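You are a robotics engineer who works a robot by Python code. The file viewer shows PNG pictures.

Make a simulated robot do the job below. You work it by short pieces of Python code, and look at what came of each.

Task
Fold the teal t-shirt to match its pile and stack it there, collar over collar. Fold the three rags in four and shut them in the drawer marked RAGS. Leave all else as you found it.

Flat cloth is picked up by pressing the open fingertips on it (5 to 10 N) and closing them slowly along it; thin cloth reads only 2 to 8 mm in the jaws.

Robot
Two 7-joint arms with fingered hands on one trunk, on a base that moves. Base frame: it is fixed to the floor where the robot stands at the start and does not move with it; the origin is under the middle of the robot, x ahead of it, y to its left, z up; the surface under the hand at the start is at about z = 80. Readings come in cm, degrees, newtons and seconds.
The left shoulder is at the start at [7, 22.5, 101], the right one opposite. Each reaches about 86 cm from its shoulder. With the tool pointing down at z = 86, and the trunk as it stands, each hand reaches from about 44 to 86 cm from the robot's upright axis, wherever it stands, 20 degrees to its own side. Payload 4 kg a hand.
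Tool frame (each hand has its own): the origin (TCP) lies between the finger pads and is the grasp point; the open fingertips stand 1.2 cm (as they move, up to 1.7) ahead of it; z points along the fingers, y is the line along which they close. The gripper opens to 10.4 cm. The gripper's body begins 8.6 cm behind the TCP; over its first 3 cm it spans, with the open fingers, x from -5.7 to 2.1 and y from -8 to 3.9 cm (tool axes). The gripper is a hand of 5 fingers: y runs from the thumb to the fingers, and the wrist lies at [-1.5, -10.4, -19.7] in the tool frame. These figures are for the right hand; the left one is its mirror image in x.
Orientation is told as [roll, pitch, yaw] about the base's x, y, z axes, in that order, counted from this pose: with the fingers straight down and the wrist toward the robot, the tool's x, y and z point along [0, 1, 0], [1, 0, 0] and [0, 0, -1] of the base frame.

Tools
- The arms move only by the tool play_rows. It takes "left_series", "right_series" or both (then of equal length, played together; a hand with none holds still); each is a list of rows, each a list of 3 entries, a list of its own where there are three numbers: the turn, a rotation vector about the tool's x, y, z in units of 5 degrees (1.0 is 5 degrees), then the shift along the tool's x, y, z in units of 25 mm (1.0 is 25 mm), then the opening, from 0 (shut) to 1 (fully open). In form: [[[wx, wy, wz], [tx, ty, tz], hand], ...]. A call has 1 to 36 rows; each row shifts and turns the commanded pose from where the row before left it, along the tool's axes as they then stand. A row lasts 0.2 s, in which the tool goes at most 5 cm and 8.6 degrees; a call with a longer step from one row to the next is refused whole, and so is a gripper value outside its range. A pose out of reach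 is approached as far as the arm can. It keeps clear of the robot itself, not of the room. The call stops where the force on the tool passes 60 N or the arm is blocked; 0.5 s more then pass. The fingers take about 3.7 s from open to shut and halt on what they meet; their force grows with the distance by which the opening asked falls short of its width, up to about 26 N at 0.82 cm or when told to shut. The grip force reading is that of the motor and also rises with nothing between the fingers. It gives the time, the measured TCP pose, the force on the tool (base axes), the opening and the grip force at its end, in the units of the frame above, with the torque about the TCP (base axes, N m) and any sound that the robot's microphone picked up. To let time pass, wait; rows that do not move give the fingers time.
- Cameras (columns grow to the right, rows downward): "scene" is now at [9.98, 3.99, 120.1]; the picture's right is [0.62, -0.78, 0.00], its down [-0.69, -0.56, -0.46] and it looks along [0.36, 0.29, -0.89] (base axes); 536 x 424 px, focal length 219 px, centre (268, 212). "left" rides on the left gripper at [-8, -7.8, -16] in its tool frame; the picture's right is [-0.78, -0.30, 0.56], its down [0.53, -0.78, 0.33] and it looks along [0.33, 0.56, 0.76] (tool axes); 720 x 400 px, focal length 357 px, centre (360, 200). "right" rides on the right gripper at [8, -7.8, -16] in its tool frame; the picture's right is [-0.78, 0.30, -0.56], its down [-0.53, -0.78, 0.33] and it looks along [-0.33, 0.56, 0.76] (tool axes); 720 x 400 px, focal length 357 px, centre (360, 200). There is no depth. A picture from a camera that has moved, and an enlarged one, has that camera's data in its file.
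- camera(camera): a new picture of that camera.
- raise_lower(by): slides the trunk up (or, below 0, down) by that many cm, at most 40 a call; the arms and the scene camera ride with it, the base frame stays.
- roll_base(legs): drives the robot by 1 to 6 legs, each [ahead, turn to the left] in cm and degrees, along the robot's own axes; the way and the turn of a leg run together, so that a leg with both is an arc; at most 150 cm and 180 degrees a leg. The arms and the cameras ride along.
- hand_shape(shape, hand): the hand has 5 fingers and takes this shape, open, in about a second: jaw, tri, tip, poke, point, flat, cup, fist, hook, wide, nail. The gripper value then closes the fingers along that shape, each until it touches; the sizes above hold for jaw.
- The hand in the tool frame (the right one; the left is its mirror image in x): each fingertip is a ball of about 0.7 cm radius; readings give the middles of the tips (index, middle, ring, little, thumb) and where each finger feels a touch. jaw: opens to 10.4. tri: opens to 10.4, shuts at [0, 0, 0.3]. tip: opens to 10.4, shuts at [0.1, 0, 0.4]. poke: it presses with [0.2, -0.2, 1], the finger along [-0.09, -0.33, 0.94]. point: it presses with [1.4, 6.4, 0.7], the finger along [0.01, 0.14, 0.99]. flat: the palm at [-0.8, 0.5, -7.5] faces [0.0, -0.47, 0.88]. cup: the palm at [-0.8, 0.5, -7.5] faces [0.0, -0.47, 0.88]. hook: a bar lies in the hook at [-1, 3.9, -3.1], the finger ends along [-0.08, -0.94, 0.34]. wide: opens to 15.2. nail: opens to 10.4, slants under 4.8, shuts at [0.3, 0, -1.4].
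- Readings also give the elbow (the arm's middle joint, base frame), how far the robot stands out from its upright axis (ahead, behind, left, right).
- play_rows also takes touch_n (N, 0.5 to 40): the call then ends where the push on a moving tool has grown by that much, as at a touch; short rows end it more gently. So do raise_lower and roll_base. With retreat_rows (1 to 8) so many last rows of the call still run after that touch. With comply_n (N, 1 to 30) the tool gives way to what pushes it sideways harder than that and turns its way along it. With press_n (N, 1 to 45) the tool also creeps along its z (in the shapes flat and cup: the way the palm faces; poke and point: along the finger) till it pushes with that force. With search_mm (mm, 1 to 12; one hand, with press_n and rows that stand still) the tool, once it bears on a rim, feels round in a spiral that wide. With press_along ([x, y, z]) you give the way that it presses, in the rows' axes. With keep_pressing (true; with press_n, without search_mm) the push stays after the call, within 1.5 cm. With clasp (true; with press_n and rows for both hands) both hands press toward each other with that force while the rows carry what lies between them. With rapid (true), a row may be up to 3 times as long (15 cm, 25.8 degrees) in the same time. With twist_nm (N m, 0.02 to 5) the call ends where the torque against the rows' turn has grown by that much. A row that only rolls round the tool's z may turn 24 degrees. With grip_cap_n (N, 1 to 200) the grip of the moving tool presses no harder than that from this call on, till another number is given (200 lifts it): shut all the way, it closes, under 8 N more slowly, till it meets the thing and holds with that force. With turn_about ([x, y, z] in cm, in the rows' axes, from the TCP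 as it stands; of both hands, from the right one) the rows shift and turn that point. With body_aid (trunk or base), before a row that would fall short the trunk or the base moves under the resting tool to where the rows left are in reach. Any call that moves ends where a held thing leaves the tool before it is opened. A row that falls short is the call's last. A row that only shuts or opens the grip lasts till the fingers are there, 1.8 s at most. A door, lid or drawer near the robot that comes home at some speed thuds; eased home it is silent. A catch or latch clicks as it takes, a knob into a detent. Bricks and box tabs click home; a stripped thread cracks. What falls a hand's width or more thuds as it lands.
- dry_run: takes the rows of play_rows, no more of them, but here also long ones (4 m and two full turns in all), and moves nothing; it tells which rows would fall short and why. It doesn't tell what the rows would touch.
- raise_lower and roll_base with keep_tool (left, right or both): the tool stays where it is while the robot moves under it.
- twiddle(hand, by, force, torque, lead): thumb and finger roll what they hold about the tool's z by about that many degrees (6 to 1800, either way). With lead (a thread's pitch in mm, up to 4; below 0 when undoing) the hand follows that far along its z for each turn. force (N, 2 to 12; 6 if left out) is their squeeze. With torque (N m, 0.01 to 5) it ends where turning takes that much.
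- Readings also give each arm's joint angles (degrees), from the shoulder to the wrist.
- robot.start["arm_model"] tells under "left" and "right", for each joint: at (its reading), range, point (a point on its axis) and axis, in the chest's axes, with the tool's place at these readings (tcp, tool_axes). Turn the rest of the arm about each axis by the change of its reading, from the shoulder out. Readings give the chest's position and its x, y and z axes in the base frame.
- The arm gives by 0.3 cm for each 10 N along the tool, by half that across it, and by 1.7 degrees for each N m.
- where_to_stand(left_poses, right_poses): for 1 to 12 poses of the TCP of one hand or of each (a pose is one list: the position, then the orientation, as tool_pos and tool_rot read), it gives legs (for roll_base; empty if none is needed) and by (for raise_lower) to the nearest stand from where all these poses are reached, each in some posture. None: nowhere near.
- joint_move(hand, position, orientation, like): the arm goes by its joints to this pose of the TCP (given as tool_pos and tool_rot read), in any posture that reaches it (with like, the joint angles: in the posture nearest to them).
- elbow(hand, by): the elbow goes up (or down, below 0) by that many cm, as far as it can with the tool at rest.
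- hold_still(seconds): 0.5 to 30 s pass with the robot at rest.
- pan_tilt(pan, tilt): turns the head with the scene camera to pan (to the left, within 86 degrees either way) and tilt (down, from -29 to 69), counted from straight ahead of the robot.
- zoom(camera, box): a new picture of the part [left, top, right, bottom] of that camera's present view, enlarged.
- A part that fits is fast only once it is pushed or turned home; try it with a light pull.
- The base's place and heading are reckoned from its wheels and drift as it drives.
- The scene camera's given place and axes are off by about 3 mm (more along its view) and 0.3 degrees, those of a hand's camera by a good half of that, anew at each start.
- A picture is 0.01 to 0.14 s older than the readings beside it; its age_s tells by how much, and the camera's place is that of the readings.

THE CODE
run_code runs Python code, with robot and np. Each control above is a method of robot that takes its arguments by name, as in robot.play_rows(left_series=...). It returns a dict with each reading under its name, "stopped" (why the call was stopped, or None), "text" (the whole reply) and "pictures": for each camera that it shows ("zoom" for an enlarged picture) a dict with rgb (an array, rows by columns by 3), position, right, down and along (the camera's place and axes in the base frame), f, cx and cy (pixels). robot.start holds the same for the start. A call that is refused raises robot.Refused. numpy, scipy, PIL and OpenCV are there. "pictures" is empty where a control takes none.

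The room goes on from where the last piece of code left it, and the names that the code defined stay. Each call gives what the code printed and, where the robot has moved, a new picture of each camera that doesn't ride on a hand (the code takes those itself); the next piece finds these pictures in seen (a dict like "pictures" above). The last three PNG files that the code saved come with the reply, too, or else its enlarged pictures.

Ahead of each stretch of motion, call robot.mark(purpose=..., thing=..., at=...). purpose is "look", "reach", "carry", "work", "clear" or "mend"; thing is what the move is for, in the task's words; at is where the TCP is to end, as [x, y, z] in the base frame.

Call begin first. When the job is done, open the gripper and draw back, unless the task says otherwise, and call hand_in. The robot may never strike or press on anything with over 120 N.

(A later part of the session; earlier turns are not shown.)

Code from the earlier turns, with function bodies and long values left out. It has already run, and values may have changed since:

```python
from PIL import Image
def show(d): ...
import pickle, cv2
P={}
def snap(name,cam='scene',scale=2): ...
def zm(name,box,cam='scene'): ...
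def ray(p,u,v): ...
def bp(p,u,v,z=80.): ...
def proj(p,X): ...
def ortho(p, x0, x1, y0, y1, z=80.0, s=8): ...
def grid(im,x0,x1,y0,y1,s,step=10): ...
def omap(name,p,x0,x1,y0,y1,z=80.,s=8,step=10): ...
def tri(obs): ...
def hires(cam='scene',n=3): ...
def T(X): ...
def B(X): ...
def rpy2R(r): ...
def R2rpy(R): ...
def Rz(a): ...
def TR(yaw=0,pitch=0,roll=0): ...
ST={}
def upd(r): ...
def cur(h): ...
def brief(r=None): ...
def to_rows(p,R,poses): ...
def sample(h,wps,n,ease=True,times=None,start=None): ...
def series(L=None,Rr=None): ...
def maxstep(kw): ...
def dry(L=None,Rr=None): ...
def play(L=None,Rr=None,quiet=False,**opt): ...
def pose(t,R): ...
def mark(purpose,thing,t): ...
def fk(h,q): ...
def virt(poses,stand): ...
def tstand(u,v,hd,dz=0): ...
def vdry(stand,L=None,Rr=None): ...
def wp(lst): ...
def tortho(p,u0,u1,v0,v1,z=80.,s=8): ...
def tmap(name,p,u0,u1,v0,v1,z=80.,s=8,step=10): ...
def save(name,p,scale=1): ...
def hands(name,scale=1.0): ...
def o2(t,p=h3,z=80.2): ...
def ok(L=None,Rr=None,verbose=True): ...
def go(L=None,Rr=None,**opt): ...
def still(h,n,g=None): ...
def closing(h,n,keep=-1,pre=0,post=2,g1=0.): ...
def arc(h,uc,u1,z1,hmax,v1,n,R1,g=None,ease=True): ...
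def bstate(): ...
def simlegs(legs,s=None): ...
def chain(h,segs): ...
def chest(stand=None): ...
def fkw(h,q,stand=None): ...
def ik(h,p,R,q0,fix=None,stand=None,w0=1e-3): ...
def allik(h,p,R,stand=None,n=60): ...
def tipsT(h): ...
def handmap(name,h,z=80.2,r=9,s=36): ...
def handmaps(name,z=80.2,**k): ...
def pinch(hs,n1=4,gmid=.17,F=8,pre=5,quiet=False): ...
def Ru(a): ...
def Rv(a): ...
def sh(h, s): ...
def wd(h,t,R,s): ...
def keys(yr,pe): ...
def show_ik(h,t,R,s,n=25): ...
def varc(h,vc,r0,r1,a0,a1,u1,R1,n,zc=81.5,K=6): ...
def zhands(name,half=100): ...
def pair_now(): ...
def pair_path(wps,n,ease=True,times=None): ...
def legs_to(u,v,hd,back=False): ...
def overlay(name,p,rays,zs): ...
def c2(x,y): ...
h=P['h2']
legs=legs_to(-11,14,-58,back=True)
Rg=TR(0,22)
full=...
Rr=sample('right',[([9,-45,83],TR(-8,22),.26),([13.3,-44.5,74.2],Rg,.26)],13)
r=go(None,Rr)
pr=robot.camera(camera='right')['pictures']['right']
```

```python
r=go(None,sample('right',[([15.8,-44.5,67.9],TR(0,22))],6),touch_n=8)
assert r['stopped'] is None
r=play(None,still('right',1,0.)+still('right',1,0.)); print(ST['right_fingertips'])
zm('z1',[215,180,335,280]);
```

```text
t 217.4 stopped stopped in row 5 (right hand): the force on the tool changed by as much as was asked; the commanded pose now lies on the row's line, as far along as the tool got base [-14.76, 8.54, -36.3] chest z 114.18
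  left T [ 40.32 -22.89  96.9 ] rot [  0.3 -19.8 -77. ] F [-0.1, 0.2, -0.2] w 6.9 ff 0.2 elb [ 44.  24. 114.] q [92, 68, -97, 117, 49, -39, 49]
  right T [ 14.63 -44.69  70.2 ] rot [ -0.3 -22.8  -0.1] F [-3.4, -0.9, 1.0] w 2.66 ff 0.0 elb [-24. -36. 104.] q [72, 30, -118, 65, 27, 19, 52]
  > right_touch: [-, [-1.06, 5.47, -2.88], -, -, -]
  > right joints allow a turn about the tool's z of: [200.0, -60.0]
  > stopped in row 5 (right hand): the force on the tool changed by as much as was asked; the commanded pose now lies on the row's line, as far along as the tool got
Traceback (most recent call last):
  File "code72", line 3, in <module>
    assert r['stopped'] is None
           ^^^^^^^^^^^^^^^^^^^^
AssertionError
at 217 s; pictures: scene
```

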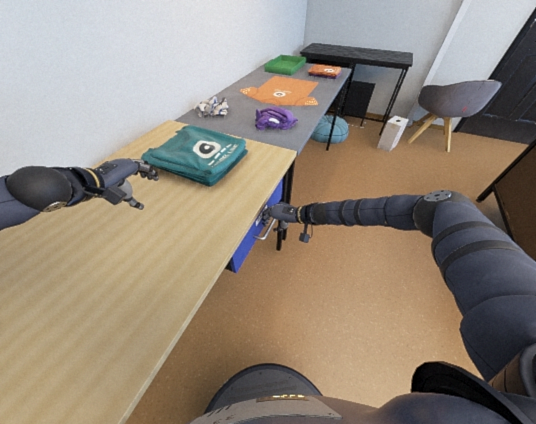

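```python
r=go(None,sample('right',[([14.4,-44.5,69.9],TR(0,32)),([15.2,-44.5,68.9],TR(0,42))],6),touch_n=8)
assert r['stopped'] is None
r=play(None,still('right',2,0.)); print(ST['right_fingertips'])
zm('z1',[215,180,335,280]); zm('z2',[240,170,440,350],'right');
```

```text
t 219.1 stopped None base [-14.76, 8.54, -36.3] chest z 114.18
  left T [ 40.37 -22.92  96.86] rot [  0.3 -19.8 -77. ] F [0.7, 0.1, -0.1] w 6.9 ff 0.1 elb [ 45.  24. 114.] q [92, 68, -97, 117, 49, -39, 49]
  right T [ 15.48 -44.3   68.91] rot [  0.1 -41.4  -0.3] F [2.4, 1.1, 0.3] w 2.67 ff 0.1 elb [-25. -33.  97.] q [55, 29, -100, 52, 30, 37, 37]
  > right joints allow a turn about the tool's z of: [40.0, -40.0]
t 221.7 stopped None base [-14.76, 8.54, -36.3] chest z 114.16
  left T [ 40.51 -23.02  96.75] rot [  0.2 -19.7 -77. ] F [-0.2, -0.2, -0.5] w 6.9 ff 0.0 elb [ 44.  24. 114.] q [92, 68, -97, 116, 49, -39, 49]
  right T [ 15.55 -44.3   68.7 ] rot [  0.2 -41.1  -0.1] F [2.9, 1.1, -8.2] w 0.0 ff 26.3 elb [-25. -33.  97.] q [55, 29, -100, 52, 30, 38, 37]
  > left_mean force: [0.47, -0.37, -0.16]
  > right_mean force: [3.01, 0.94, -0.68]
  > right_touch: [[0.74, 0.73, -1.14], -, [-2.92, 0.68, -0.98], [-4.23, 0.98, -1.26], [0.02, -0.12, -0.61]]
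  > right joints allow a turn about the tool's z of: [40.0, -50.0]
[[0.66, 0.5, 0.39], [-1.15, 0.04, 0.21], [-2.82, 0.19, 0.02], [-4.16, 1.34, -1.19], [-0.02, -0.16, 0.05]]
at 222 s; pictures: scene, z1.png, z2.png
```

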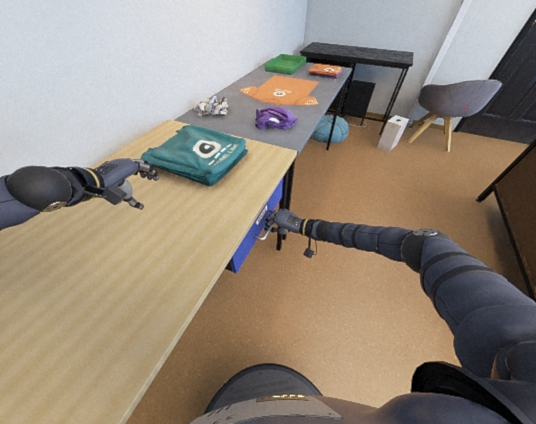

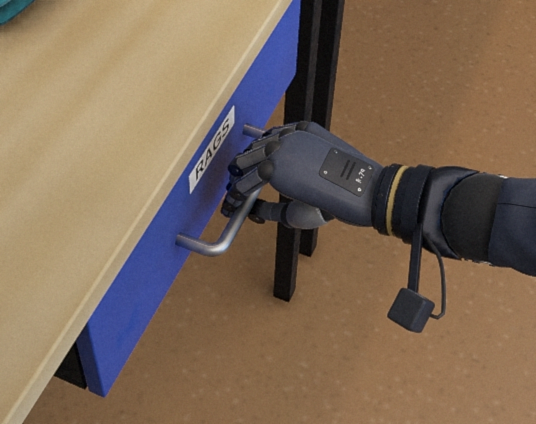

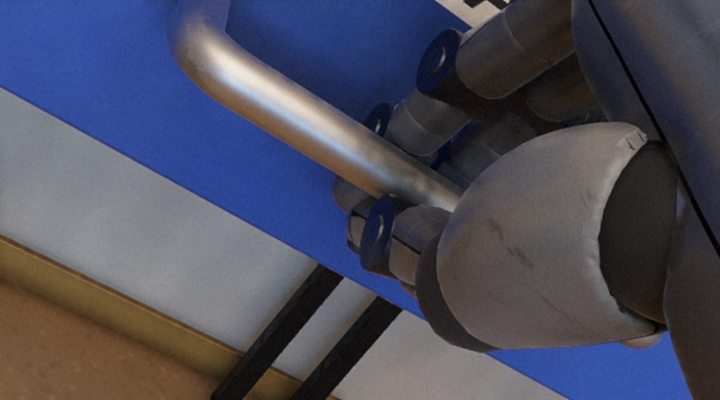

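```python
mark('work','drawer marked RAGS, pull open',[-15,-44.3,68.9])
t=T(cur('right')[0])
r=go(None,sample('right',[([t[0]-20,t[1],t[2]+.2],None)],14),comply_n=10); print(ST['right_fingertips'])
zm('z1',[215,170,375,290]);
```

```text
t 224.8 stopped None base [-14.76, 8.54, -36.3] chest z 114.18
  left T [ 40.45 -23.    96.79] rot [  0.3 -19.7 -77. ] F [1.1, -0.5, -1.0] w 6.9 ff 0.1 elb [ 44.  24. 114.] q [92, 68, -97, 117, 49, -39, 49]
  right T [ -4.21 -44.33  68.75] rot [  0.6 -42.2  -0.1] F [5.3, 2.6, -7.3] w 0.0 ff 26.0 elb [-40. -31. 100.] q [48, 54, -99, 66, 26, 51, 34]
  > right_touch: [[0.74, 0.77, -1.25], -, [-2.9, 0.62, -0.99], [-4.29, 0.89, -1.33], [0.01, -0.1, -0.65]]
  > right joints allow a turn about the tool's z of: [50.0, -230.0]
[[0.73, 0.41, 0.36], [-1.15, 0.04, 0.21], [-2.82, 0.19, 0.02], [-4.31, 1.33, -1.21], [-0.01, -0.18, 0.31]]
at 225 s; pictures: scene, z1.png
```

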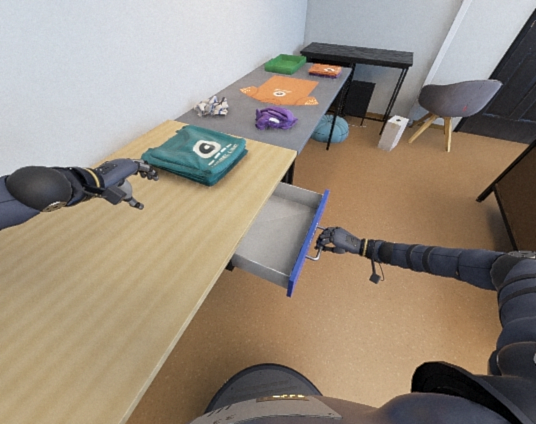

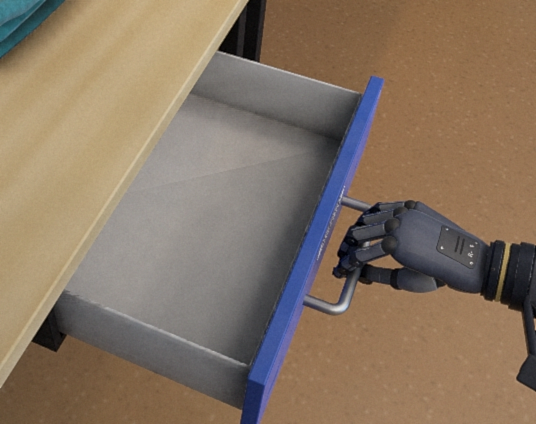

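```python
t=T(cur('right')[0])
r=go(None,sample('right',[([t[0]-14.5,t[1],t[2]],None)],14,ease=False),comply_n=10,touch_n=12); print(ST['right_fingertips'])
P['zd3']=zm('z1',[215,170,415,330]);
```

```text
t 231.2 stopped None base [-14.76, 8.54, -36.3] chest z 114.18
  left T [ 40.4  -23.04  96.8 ] rot [  0.3 -19.7 -77. ] F [1.1, -0.5, -1.1] w 6.9 ff 0.0 elb [ 44.  24. 114.] q [92, 68, -97, 117, 49, -39, 49]
  right T [-18.69 -44.33  68.75] rot [  0.1 -42.8   0.1] F [4.8, 1.5, -8.3] w 0.0 ff 25.9 elb [-45. -29. 102.] q [41, 64, -98, 60, 25, 68, 33]
  > right_touch: [[0.77, 0.77, -1.17], -, [-2.83, 0.61, -1.01], [-4.26, 0.94, -1.28], [-0.01, -0.05, -0.58]]
  > right joints allow a turn about the tool's z of: [110.0, -230.0]
[[0.73, 0.41, 0.36], [-1.15, 0.04, 0.21], [-2.82, 0.19, 0.02], [-4.31, 1.33, -1.21], [-0.01, -0.18, 0.31]]
at 231 s; pictures: scene, z1.png
```

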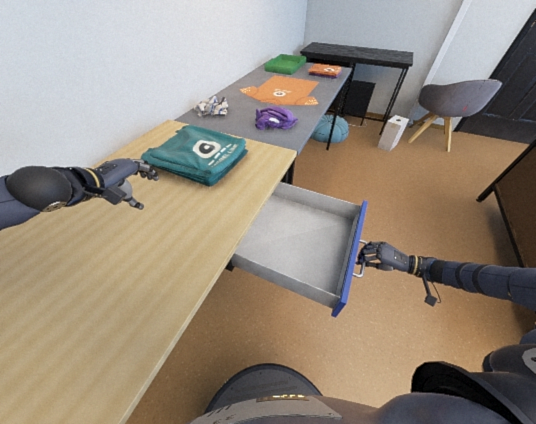

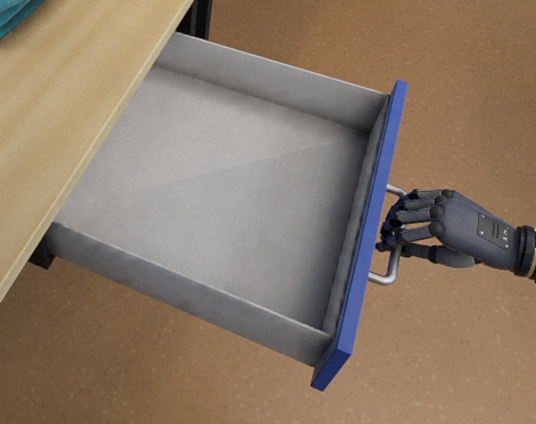

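```python
mark('clear','drawer marked RAGS',[-2,-38,99])
t=T(cur('right')[0])
Rr=sample('right',[([t[0],t[1],t[2]+.2],None,.27),([t[0]-3.5,t[1],t[2]+4.5],None,.3),([-20,-43,85],TR(-10,30),.33),([-2,-38,99],TR(-50,10),.38)],25,ease=False,times=[6,10,15,25])
r=go(None,Rr)
P['h27']=hires(); tmap('m',P['h27'],-30,30,-75,-15,65,12,5);
```

```text
t 239.2 stopped None base [-14.76, 8.54, -36.3] chest z 114.16
  left T [ 40.42 -22.89  96.87] rot [  0.3 -19.8 -77. ] F [1.3, 1.7, -1.9] w 6.9 ff 0.1 elb [ 44.  24. 114.] q [92, 68, -97, 117, 49, -39, 49]
  right T [ -2.32 -37.97  98.97] rot [ -0.2  -9.9 -50.5] F [0.3, 1.7, 0.6] w 3.91 ff 0.2 elb [-34. -26. 138.] q [-25, 146, 16, 136, 41, -34, 113]
  > right joints allow a turn about the tool's z of: [90.0, -190.0]
at 239 s; pictures: scene, m.png
```

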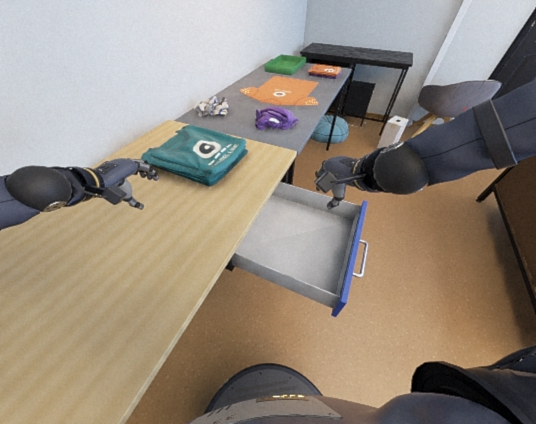

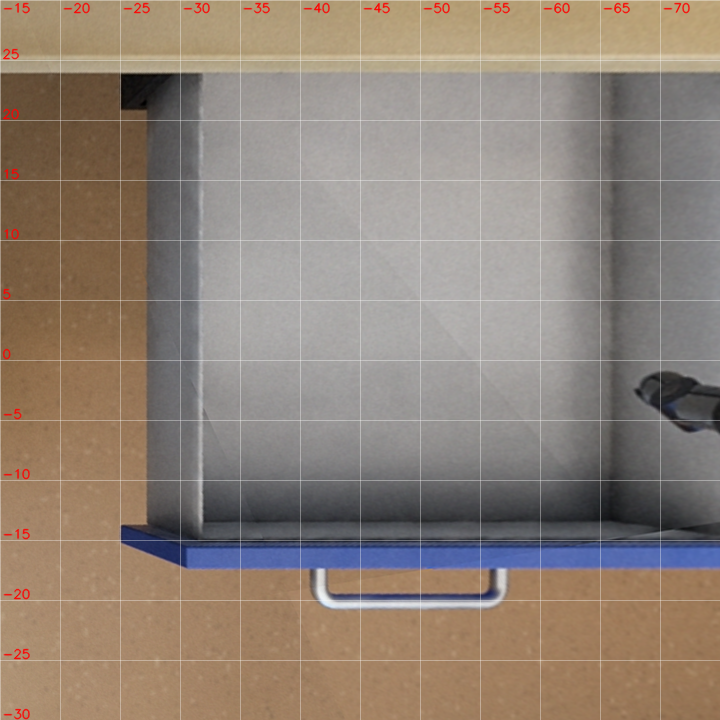

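```python
mark('reach','red rag',[31,54,82])
r=robot.roll_base(legs=[[0,68]]); brief(r); print(bstate())
r=robot.pan_tilt(pan=30,tilt=42); upd(r)
P['h28']=hires(); save('h28',P['h28'],.7); hands('a28')
```

```text
t 242.7 stopped None base [-14.93, 8.05, 33.3] chest z 114.16
  left T [40.9  48.71 96.91] rot [  0.3 -19.8  -7.6] F [-0.1, 1.6, -0.5] w 6.9 ff 0.1 elb [ -1.  69. 114.] q [92, 68, -96, 117, 49, -39, 49]
  right T [39.96  3.45 98.97] rot [ -0.2 -10.   18.9] F [-1.3, 1.7, 0.3] w 3.91 ff 0.1 elb [ 17. -22. 138.] q [-25, 146, 17, 136, 41, -34, 113]
[-11.01  12.9   12.1 ]
at 244 s; pictures: scene, h28.png, a28.png
```

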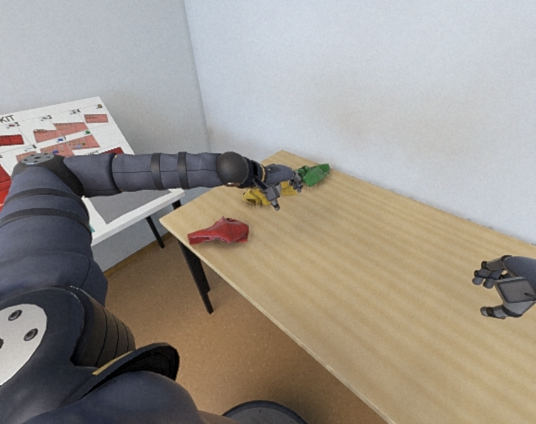

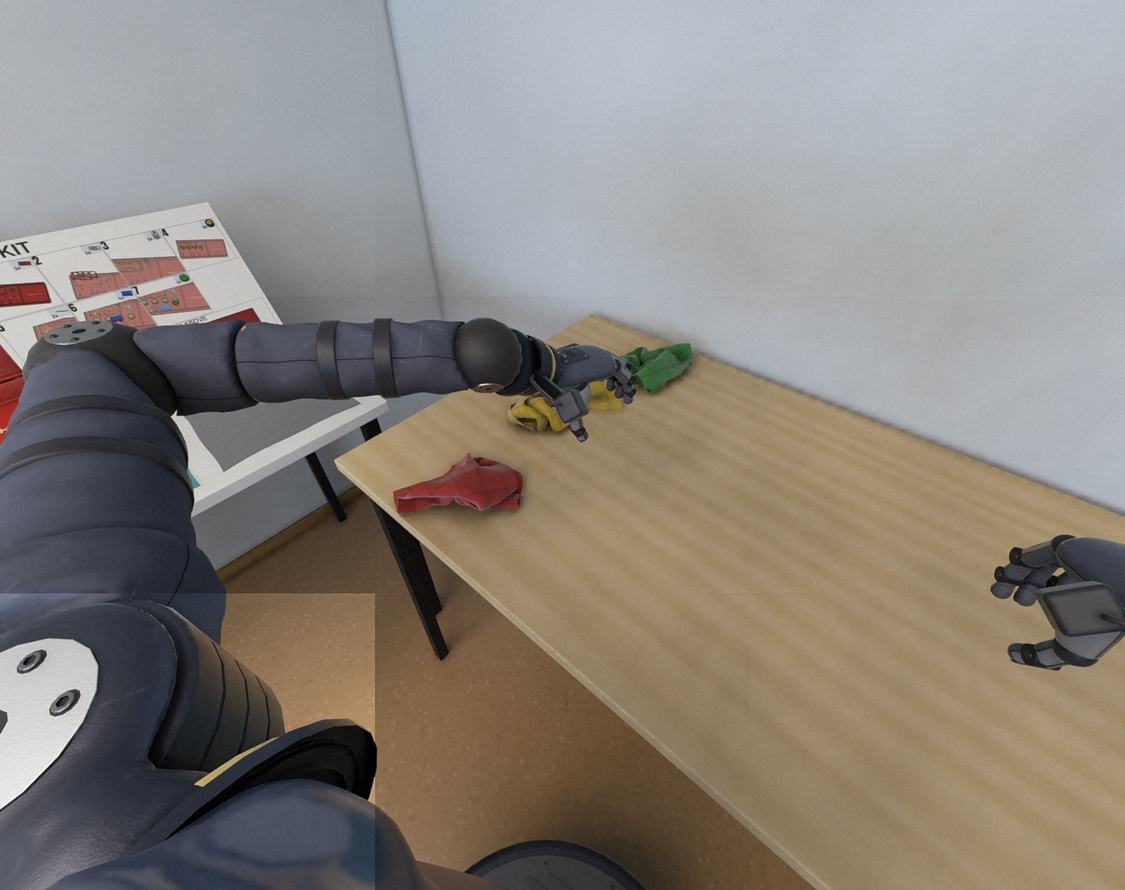

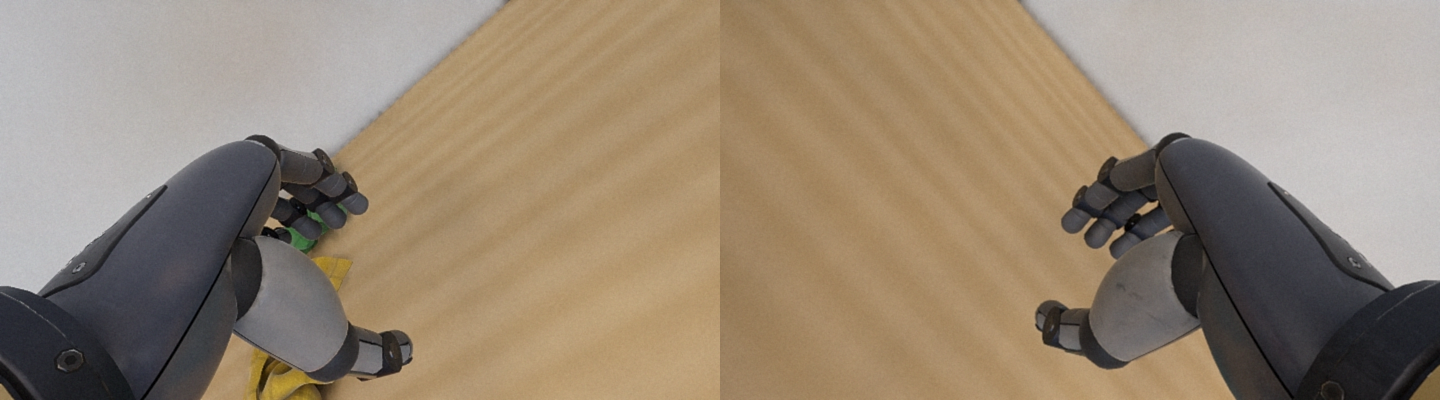

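```python
P['zr1']=zm('z1',[180,203,258,259])
def cropat(p,t,half,out=420):
    x,y=proj(p,B(t)); d=np.linalg.norm(B(t)-p['position']); r=half*p['f']/((B(t)-p['position'])@np.array(p['along']))
    M=np.array([[out/(2*r),0,out/2-x*out/(2*r)],[0,out/(2*r),out/2-y*out/(2*r)]])
    return cv2.warpAffine(p['rgb'],M,(out,out),flags=cv2.INTER_CUBIC)
Image.fromarray(np.hstack([cropat(P[k],[28,63,82],14) for k in('h17','a14R','a12R')])).save('z2.png')
tmap('m',P['zr1'],15,45,48,78,82,22,5);
```

```text
at 244 s; pictures: z1.png, z2.png, m.png
```

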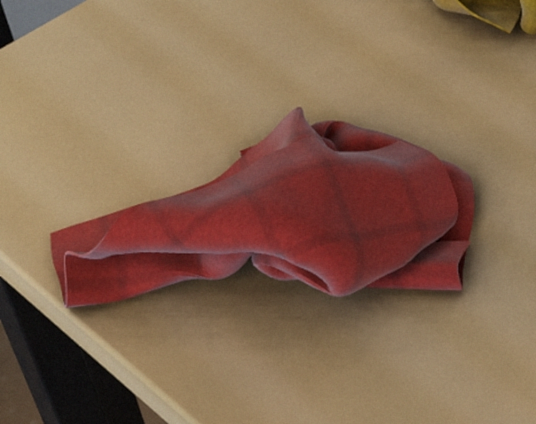

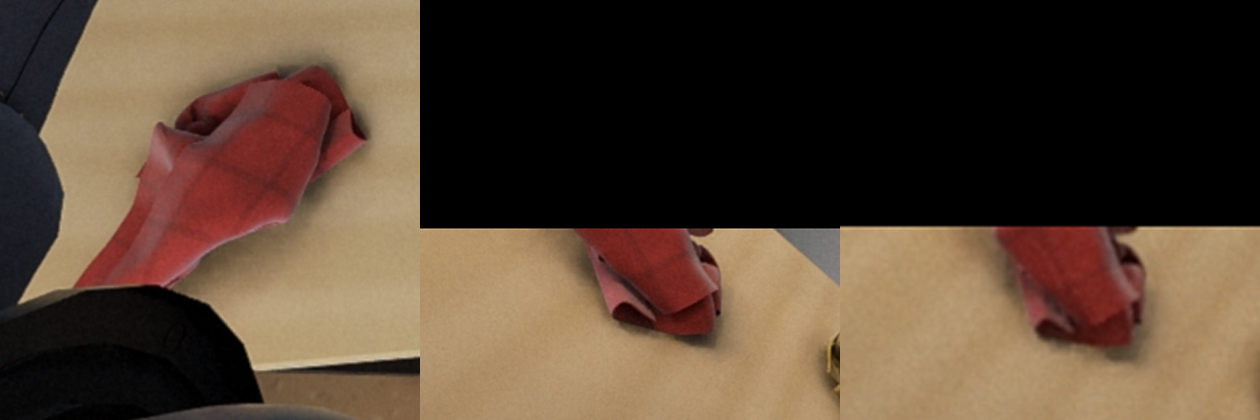

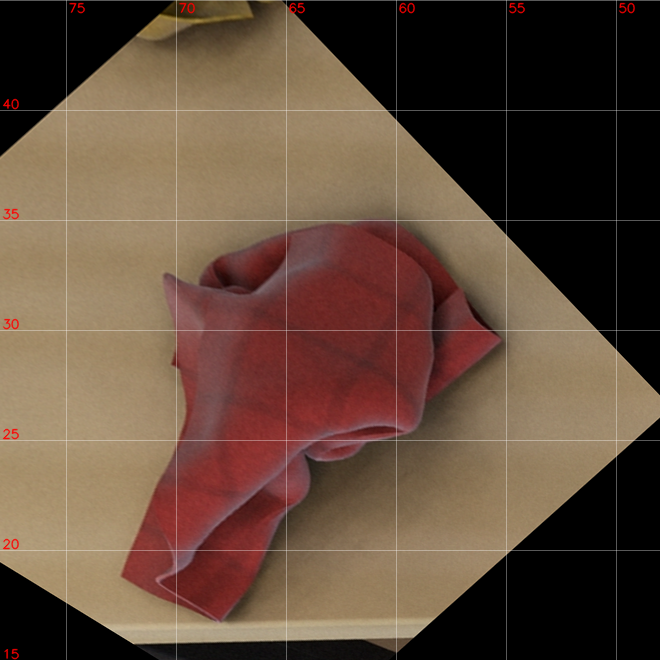

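```python
mark('reach','red rag, corner',[22,72,81.3])
L=sample('left',[([30,66,96],TR(-22,8),.4),([22,74.5,92],TR(-35,2),.34)],13)
r=go(L,None)
P['rl1']=hires('left',2); save('l',P['rl1']); P['zr2']=zm('z1',[180,203,258,259])
```

```text
t 247.9 stopped None base [-14.93, 8.05, 33.2] chest z 114.16
  left T [21.95 74.51 92.04] rot [  0.   -2.3 -35. ] F [0.8, 0.1, 0.0] w 3.61 ff 0.0 elb [-15.  69. 114.] q [89, 92, -94, 83, 126, -65, -65]
  right T [39.94  3.45 98.97] rot [ -0.2 -10.   18.9] F [-1.3, 1.2, 0.6] w 3.91 ff 0.0 elb [ 17. -22. 138.] q [-25, 146, 17, 136, 41, -34, 113]
  > left joints allow a turn about the tool's z of: [120.0, -210.0]
at 248 s; pictures: scene, l.png, z1.png
```

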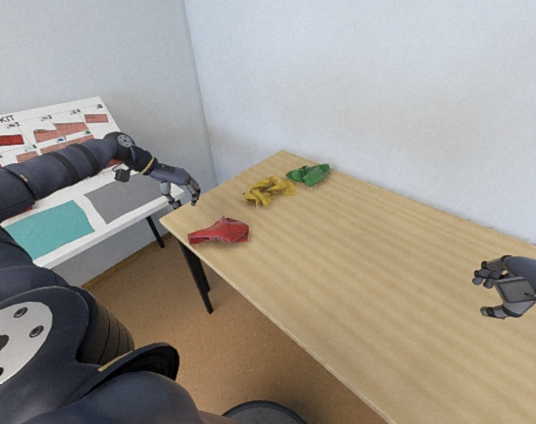

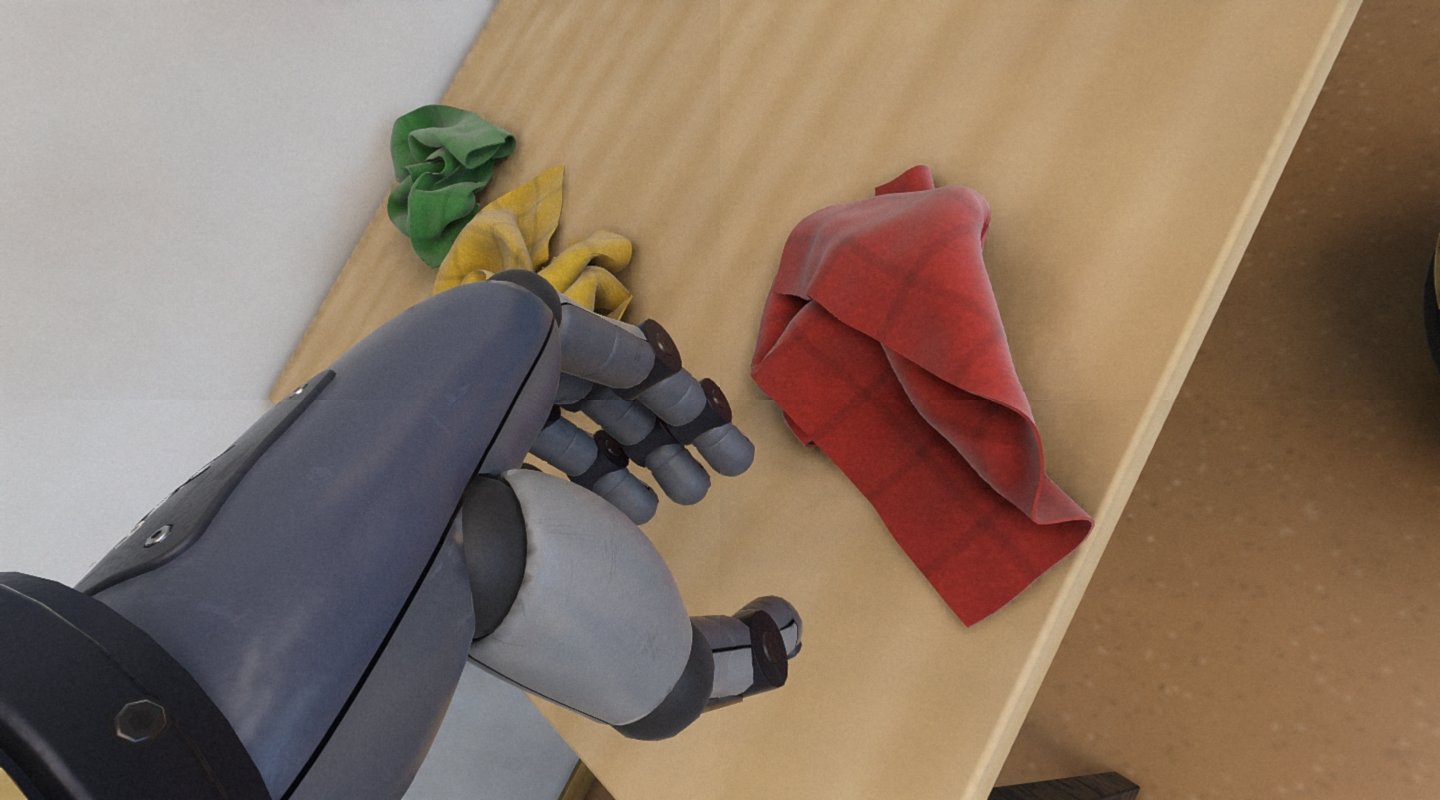

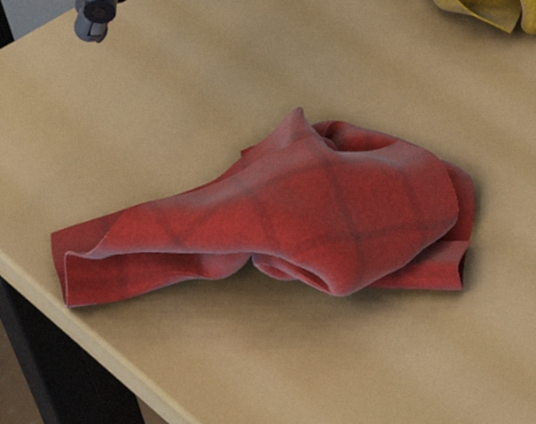

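```python
pl=P['rl1']; zr=P['zr2']
for nm,a,b in[('A',(968,627),(51,233)),('front fold',(1092,522),(67,307)),('spike',(810,298),(299,107)),('spike2',(775,292),(299,107)),('p3',(752,372),(299,107)),('small',(808,445),(241,152))]:
    X,e=tri([(pl,*a),(zr,*b)]); print(nm,T(X),e)
print(T(bp(pl,968,627,80.15)),T(bp(pl,815,445,80.3)),T(bp(pl,1092,522,80.5)))
tmap('m',pl,12,40,55,83,80.2,26,2); zm('z1',[360,60,560,330],'left');
```

```text
A [19.35 74.12 80.33] [array([-0.7, -0.4]), array([-0.4,  0.5])]
front fold [17.04 68.87 81.  ] [array([0.4, 0.2]), array([ 0.2, -0.1])]
spike [29.06 65.84 86.51] [array([-15.3,  -5.5]), array([-5.9, 12.4])]
spike2 [29.73 66.13 86.75] [array([1.3, 0.3]), array([ 0.5, -1. ])]
p3 [31.55 69.01 83.63] [array([ 0.1, -0. ]), array([0.1, 0. ])]
small [28.68 70.72 81.31] [array([-1.3, -0.5]), array([-0.5,  1.1])]
[19.38 74.13 80.15] [28.95 70.49 80.3 ] [17.18 68.8  80.5 ]
at 248 s; pictures: m.png, z1.png
```

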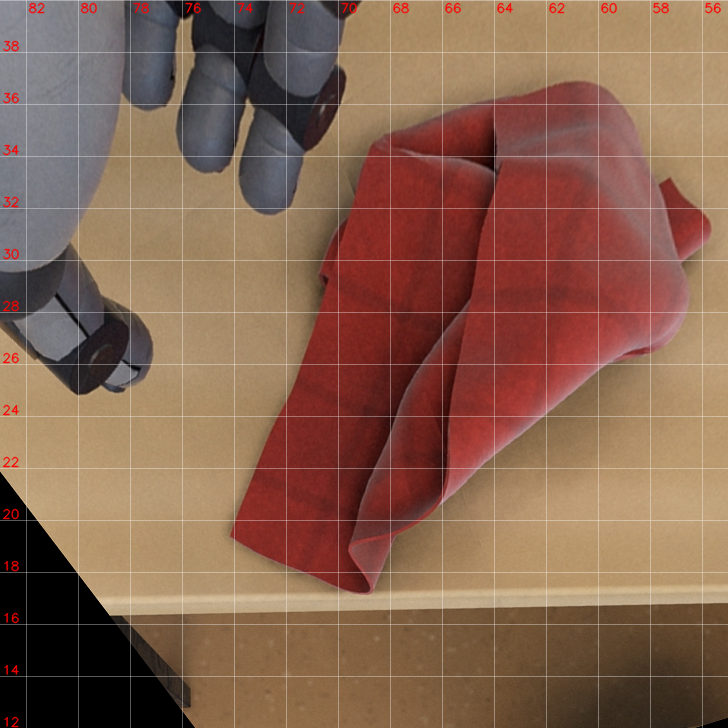

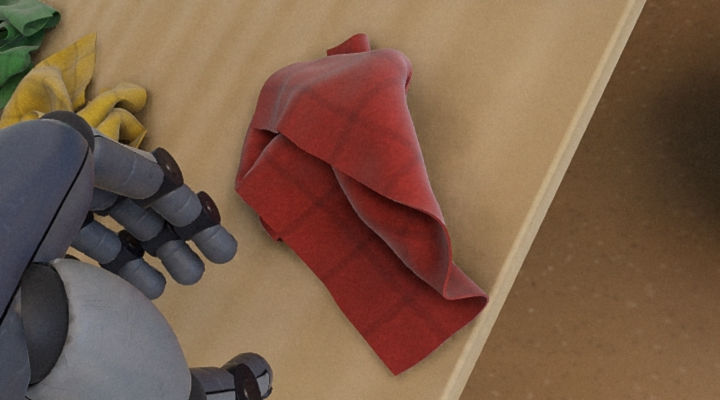

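```python
L=sample('left',[([21.7,71.8,85],TR(-42,1.5),.3),([21.6,71.5,81.9],TR(-42,1.5),.3)],7)
r=go(L,None,quiet=True); handmap('hm','left',80.2)
r=pinch(['left'],n1=4,gmid=.15)
zm('z1',[290,170,470,350],'left');
```

```text
pressed [('left', 81.38, [-2.8, -0.5, 8.8])]
half [('left', 81.15, 1.52, [0.5, -1.3, 7.7])]
t 255.2 stopped None base [-14.93, 8.05, 33.2] chest z 114.16
  left T [21.65 71.49 81.18] rot [  0.2  -1.7 -41.8] F [1.6, 0.1, 7.1] w 0.51 ff 25.7 elb [-12.  70. 113.] q [77, 87, -101, 82, 135, -52, -82]
  right T [39.9   3.37 98.99] rot [ -0.2 -10.   18.9] F [-1.0, 1.2, 0.4] w 3.91 ff 0.1 elb [ 17. -22. 138.] q [-25, 146, 17, 136, 41, -34, 113]
  > left_mean force: [0.18, -0.74, 7.83]
  > right_mean force: [-1.14, 1.49, 0.39]
  > left joints allow a turn about the tool's z of: [120.0, -30.0]
left [[-0.71, 0.91, 0.3], [1.09, 0.78, 0.19], [2.74, 0.56, 0.0], [4.32, 0.82, -1.22], [0.02, 0.3, -0.15]]
at 255 s; pictures: scene, hm.png, z1.png
```

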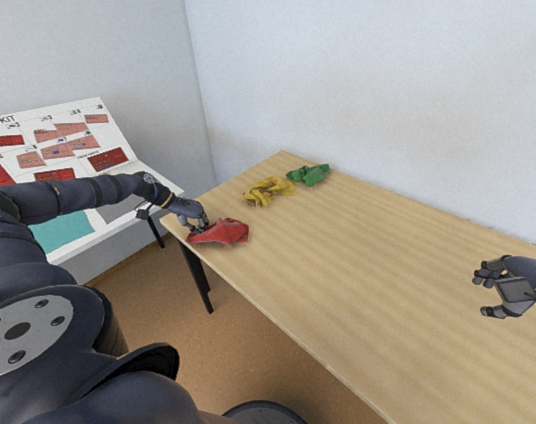

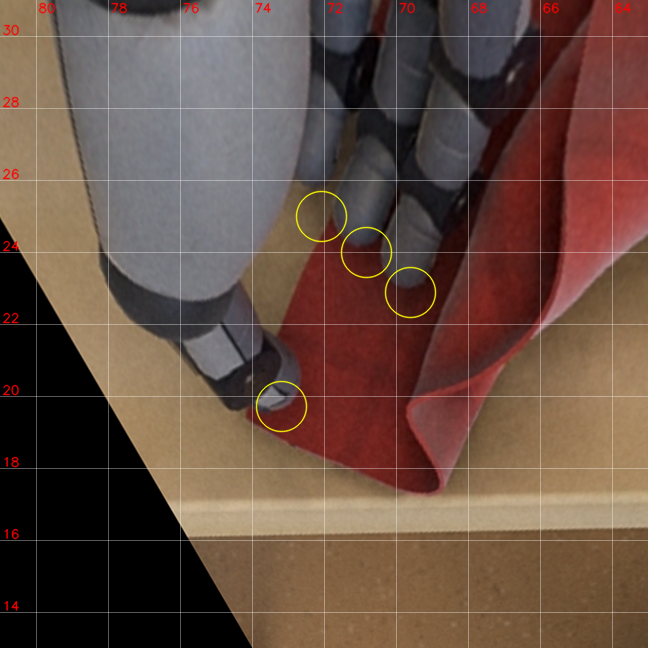

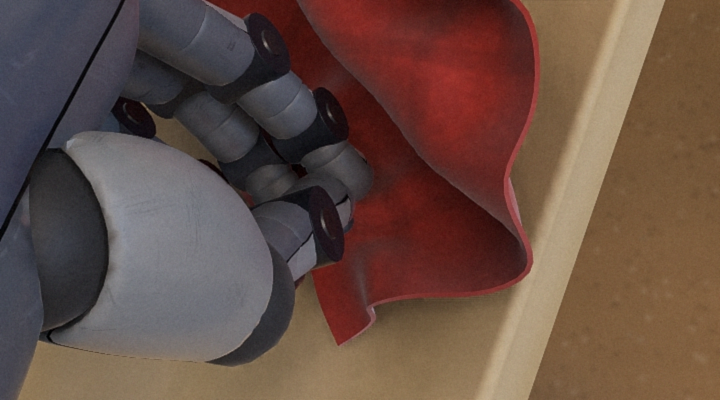

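```python
mark('mend','red rag, corner',[22,72,81.3])
L=sample('left',[([21.6,71.6,84],None,0),([21.4,72.6,85],TR(-30,6),.48)],12,ease=False,times=[3,12])
r=go(L,None); handmap('hm','left',80.3); zm('z1',[290,130,560,390],'left');
```

```text
t 258.8 stopped None base [-14.93, 8.05, 33.2] chest z 114.16
  left T [21.37 72.6  84.52] rot [  0.   -5.6 -30.2] F [0.1, -1.3, -2.1] w 4.8 ff 0.0 elb [-16.  69. 114.] q [78, 93, -98, 87, 135, -47, -72]
  right T [39.98  3.48 98.97] rot [ -0.2 -10.   18.9] F [-1.5, 1.0, -0.2] w 3.91 ff 0.0 elb [ 17. -22. 138.] q [-25, 146, 17, 136, 41, -34, 113]
  > left joints allow a turn about the tool's z of: [130.0, -30.0]
at 259 s; pictures: scene, hm.png, z1.png
```

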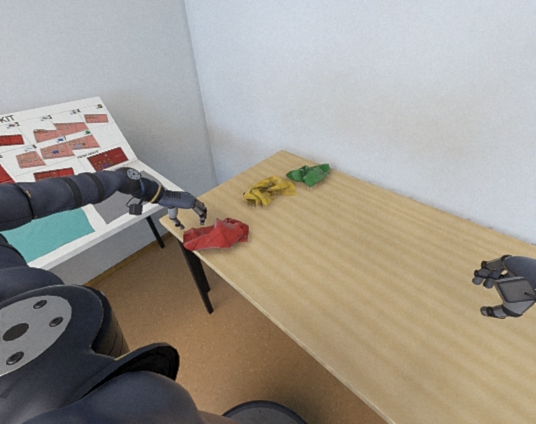

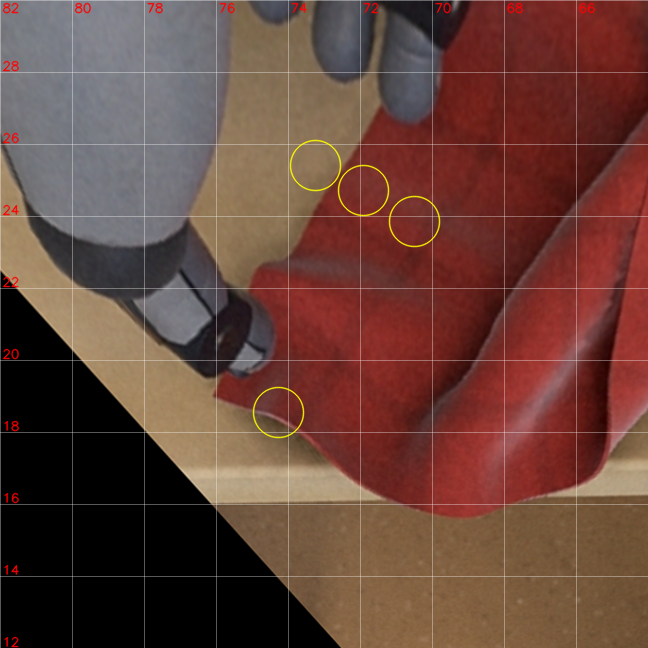

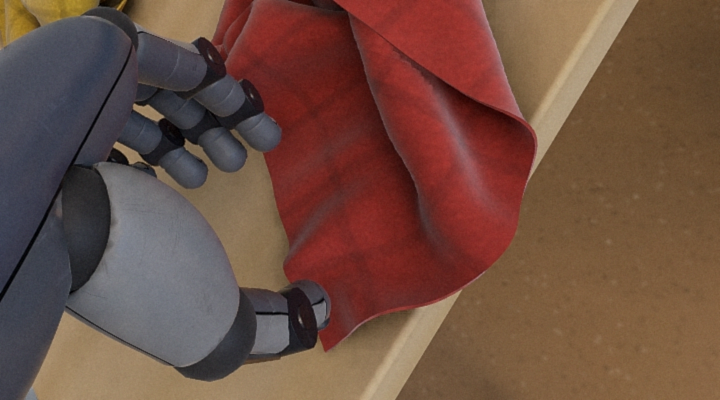

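```python
r=go(sample('left',[([22.0,72.7,82.1],TR(-38,6))],3),None,quiet=True)
r=play(still('left',5),None,press_n=9,keep_pressing=True); print(ST['left_fingertips'])
zm('z1',[290,170,470,350],'left')
r=play(closing('left',5,0,post=0,g1=.28),None,press_n=9,keep_pressing=True); print(ST['left_fingertips'])
zm('z2',[290,170,470,350],'left');
```

```text
t 261.0 stopped None base [-14.93, 8.05, 33.2] chest z 114.16
  left T [22.07 72.64 81.58] rot [  0.1  -5.7 -37.7] F [-2.6, -1.5, 9.3] w 4.86 ff 0.1 elb [-12.  70. 113.] q [75, 88, -100, 80, 142, -51, -85]
  right T [39.9   3.38 98.97] rot [ -0.2 -10.   18.9] F [-0.8, 0.8, 0.6] w 3.91 ff 0.1 elb [ 17. -22. 138.] q [-25, 146, 17, 136, 41, -34, 113]
  > left_mean force: [-1.93, -1.04, 6.27]
  > left_still pressing with: 9
  > left_touch: [-, -, -, -, [-0.38, -3.7, 1.16]]
  > right_mean force: [-1.03, 0.76, 0.25]
  > left joints allow a turn about the tool's z of: [120.0, -30.0]
[[-0.56, 3.18, 0.42], [1.08, 3.22, 0.35], [2.59, 3.18, 0.01], [4.33, 3.52, -1.23], [0.01, -3.32, 0.32]]
t 263.9 stopped None base [-14.93, 8.05, 33.2] chest z 114.16
  left T [22.31 72.47 81.09] rot [  0.1  -6.4 -37.7] F [0.6, 0.5, 9.9] w 2.12 ff 1.0 elb [-12.  70. 113.] q [74, 87, -100, 79, 144, -50, -87]
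  right T [39.89  3.32 98.97] rot [ -0.1 -10.   18.9] F [-1.8, 1.6, -0.2] w 3.91 ff 0.0 elb [ 17. -22. 138.] q [-25, 146, 17, 136, 41, -34, 113]
  > left_mean force: [-0.53, 0.06, 6.27]
  > left_still pressing with: 9
  > left_touch: [-, -, -, -, [-0.48, -0.87, 0.98]]
  > right_mean force: [-1.04, 1.06, 0.18]
  > left joints allow a turn about the tool's z of: [110.0, -30.0]
[[-0.65, 1.59, 0.36], [1.03, 1.8, 0.36], [2.66, 1.25, 0.07], [4.28, 1.63, -1.28], [-0.15, -0.71, 0.01]]
at 264 s; pictures: scene, z1.png, z2.png
```

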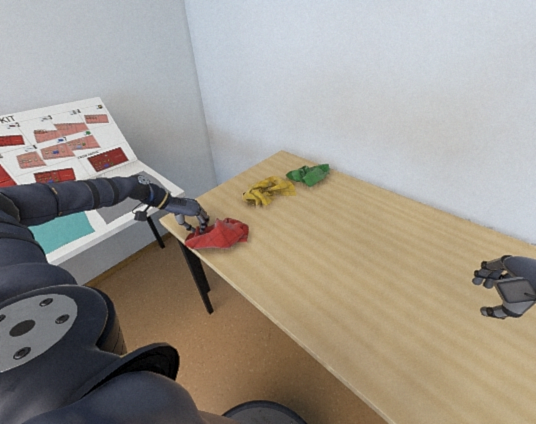

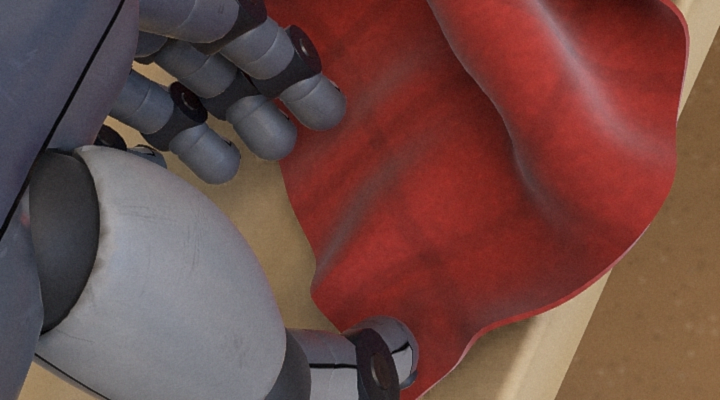

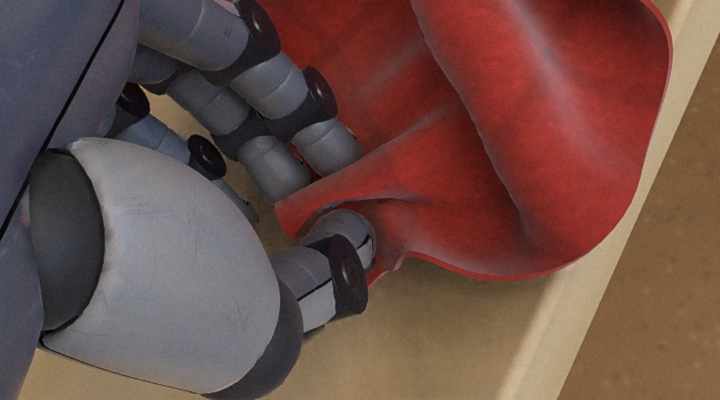

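```python
r=play(closing('left',5,0,post=2,g1=0),None,press_n=7); print(ST['left_fingertips'])
zm('z1',[290,170,470,350],'left')
mark('carry','red rag',[45,30,118])
r=go(sample('left',[([23,71,87],TR(-38,6))],4),None); print(ST['left_fingertips'])
zm('z2',[290,170,470,350],'left');
```

```text
t 266.0 stopped None base [-14.93, 8.05, 33.2] chest z 114.16
  left T [22.15 72.48 81.14] rot [  0.   -6.5 -37.8] F [-1.7, -2.3, 9.9] w 0.7 ff 25.7 elb [-12.  70. 113.] q [74, 87, -100, 79, 144, -50, -87]
  right T [39.86  3.35 99.  ] rot [ -0.2 -10.   18.9] F [-0.8, 2.3, 0.0] w 3.91 ff 0.0 elb [ 17. -22. 138.] q [-25, 146, 17, 136, 41, -34, 113]
  > left_mean force: [-0.45, 0.44, 7.9]
  > right_mean force: [-1.47, 2.0, -0.37]
  > left joints allow a turn about the tool's z of: [110.0, -30.0]
[[-0.38, 1.27, 0.38], [1.08, 0.95, 0.3], [2.71, 0.66, -0.01], [4.15, 0.92, -1.2], [-0.08, -0.26, 0.05]]
t 267.3 stopped None base [-14.93, 8.05, 33.2] chest z 114.16
  left T [23.02 71.11 86.52] rot [ -0.1  -5.4 -38.1] F [-0.3, -0.5, -1.5] w 0.35 ff 25.8 elb [-14.  69. 114.] q [78, 90, -94, 86, 134, -55, -74]
  right T [39.92  3.43 98.99] rot [ -0.2 -10.   18.9] F [-1.1, -0.5, 0.3] w 3.91 ff 0.1 elb [ 17. -22. 138.] q [-25, 146, 17, 136, 41, -34, 113]
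  > left joints allow a turn about the tool's z of: [120.0, -40.0]
[[-0.17, 1.32, 0.38], [1.15, 0.82, 0.32], [2.65, 0.51, -0.04], [4.35, 0.62, -1.18], [0.12, -0.06, 0.02]]
at 267 s; pictures: scene, z1.png, z2.png
```

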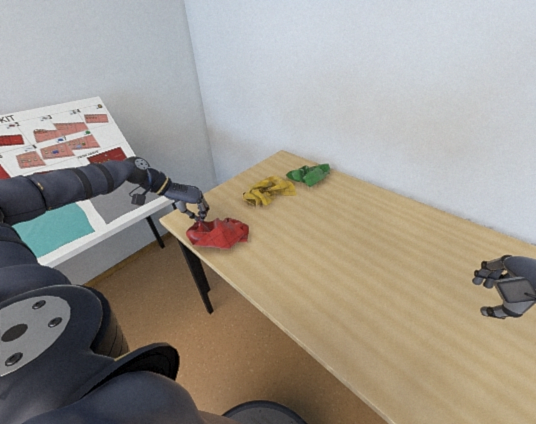

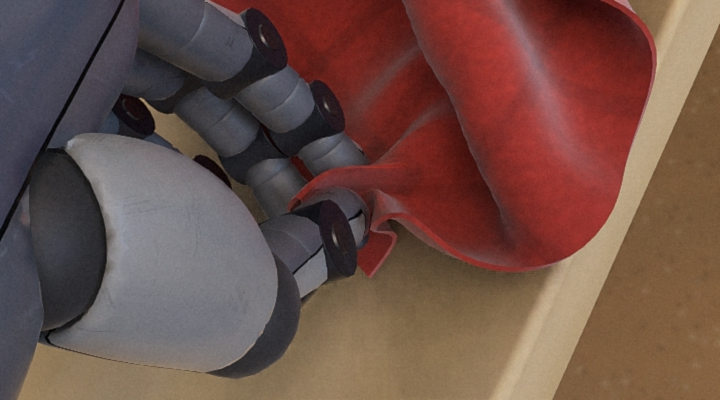

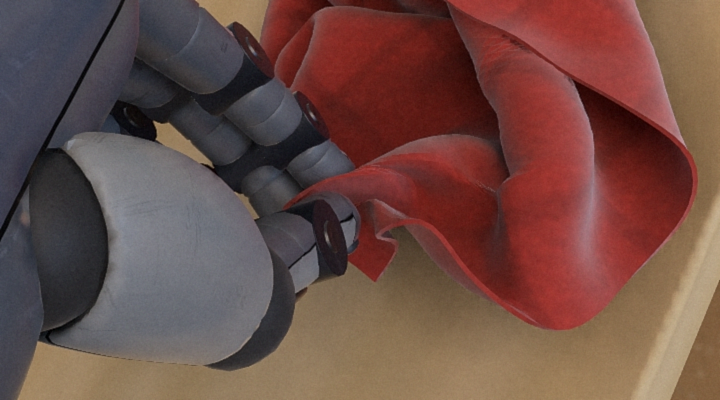

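```python
r=robot.raise_lower(by=12); upd(r)
L=sample('left',[([28,63,110],TR(-34,15)),([38,45,121],TR(-26,30)),([46,30,123],TR(-20,35))],18)
r=go(L,None)
r=robot.pan_tilt(pan=4,tilt=44); upd(r)
P['h29']=hires(); save('h29',P['h29'],.7); hands('a29')
```

```text
t 273.5 stopped None base [-14.93, 8.05, 33.2] chest z 126.13
  left T [ 45.98  29.97 123.1 ] rot [ -0.3 -34.9 -20. ] F [-1.2, 0.9, -1.7] w 0.33 ff 25.4 elb [ 11.  63. 128.] q [92, 45, -79, 116, 43, -48, 57]
  right T [ 39.95   3.48 110.98] rot [ -0.2 -10.   18.9] F [-1.3, 1.8, 0.9] w 3.91 ff 0.1 elb [ 17. -22. 150.] q [-25, 146, 17, 136, 41, -34, 113]
  > left joints allow a turn about the tool's z of: [20.0, -130.0]
at 276 s; pictures: scene, h29.png, a29.png
```

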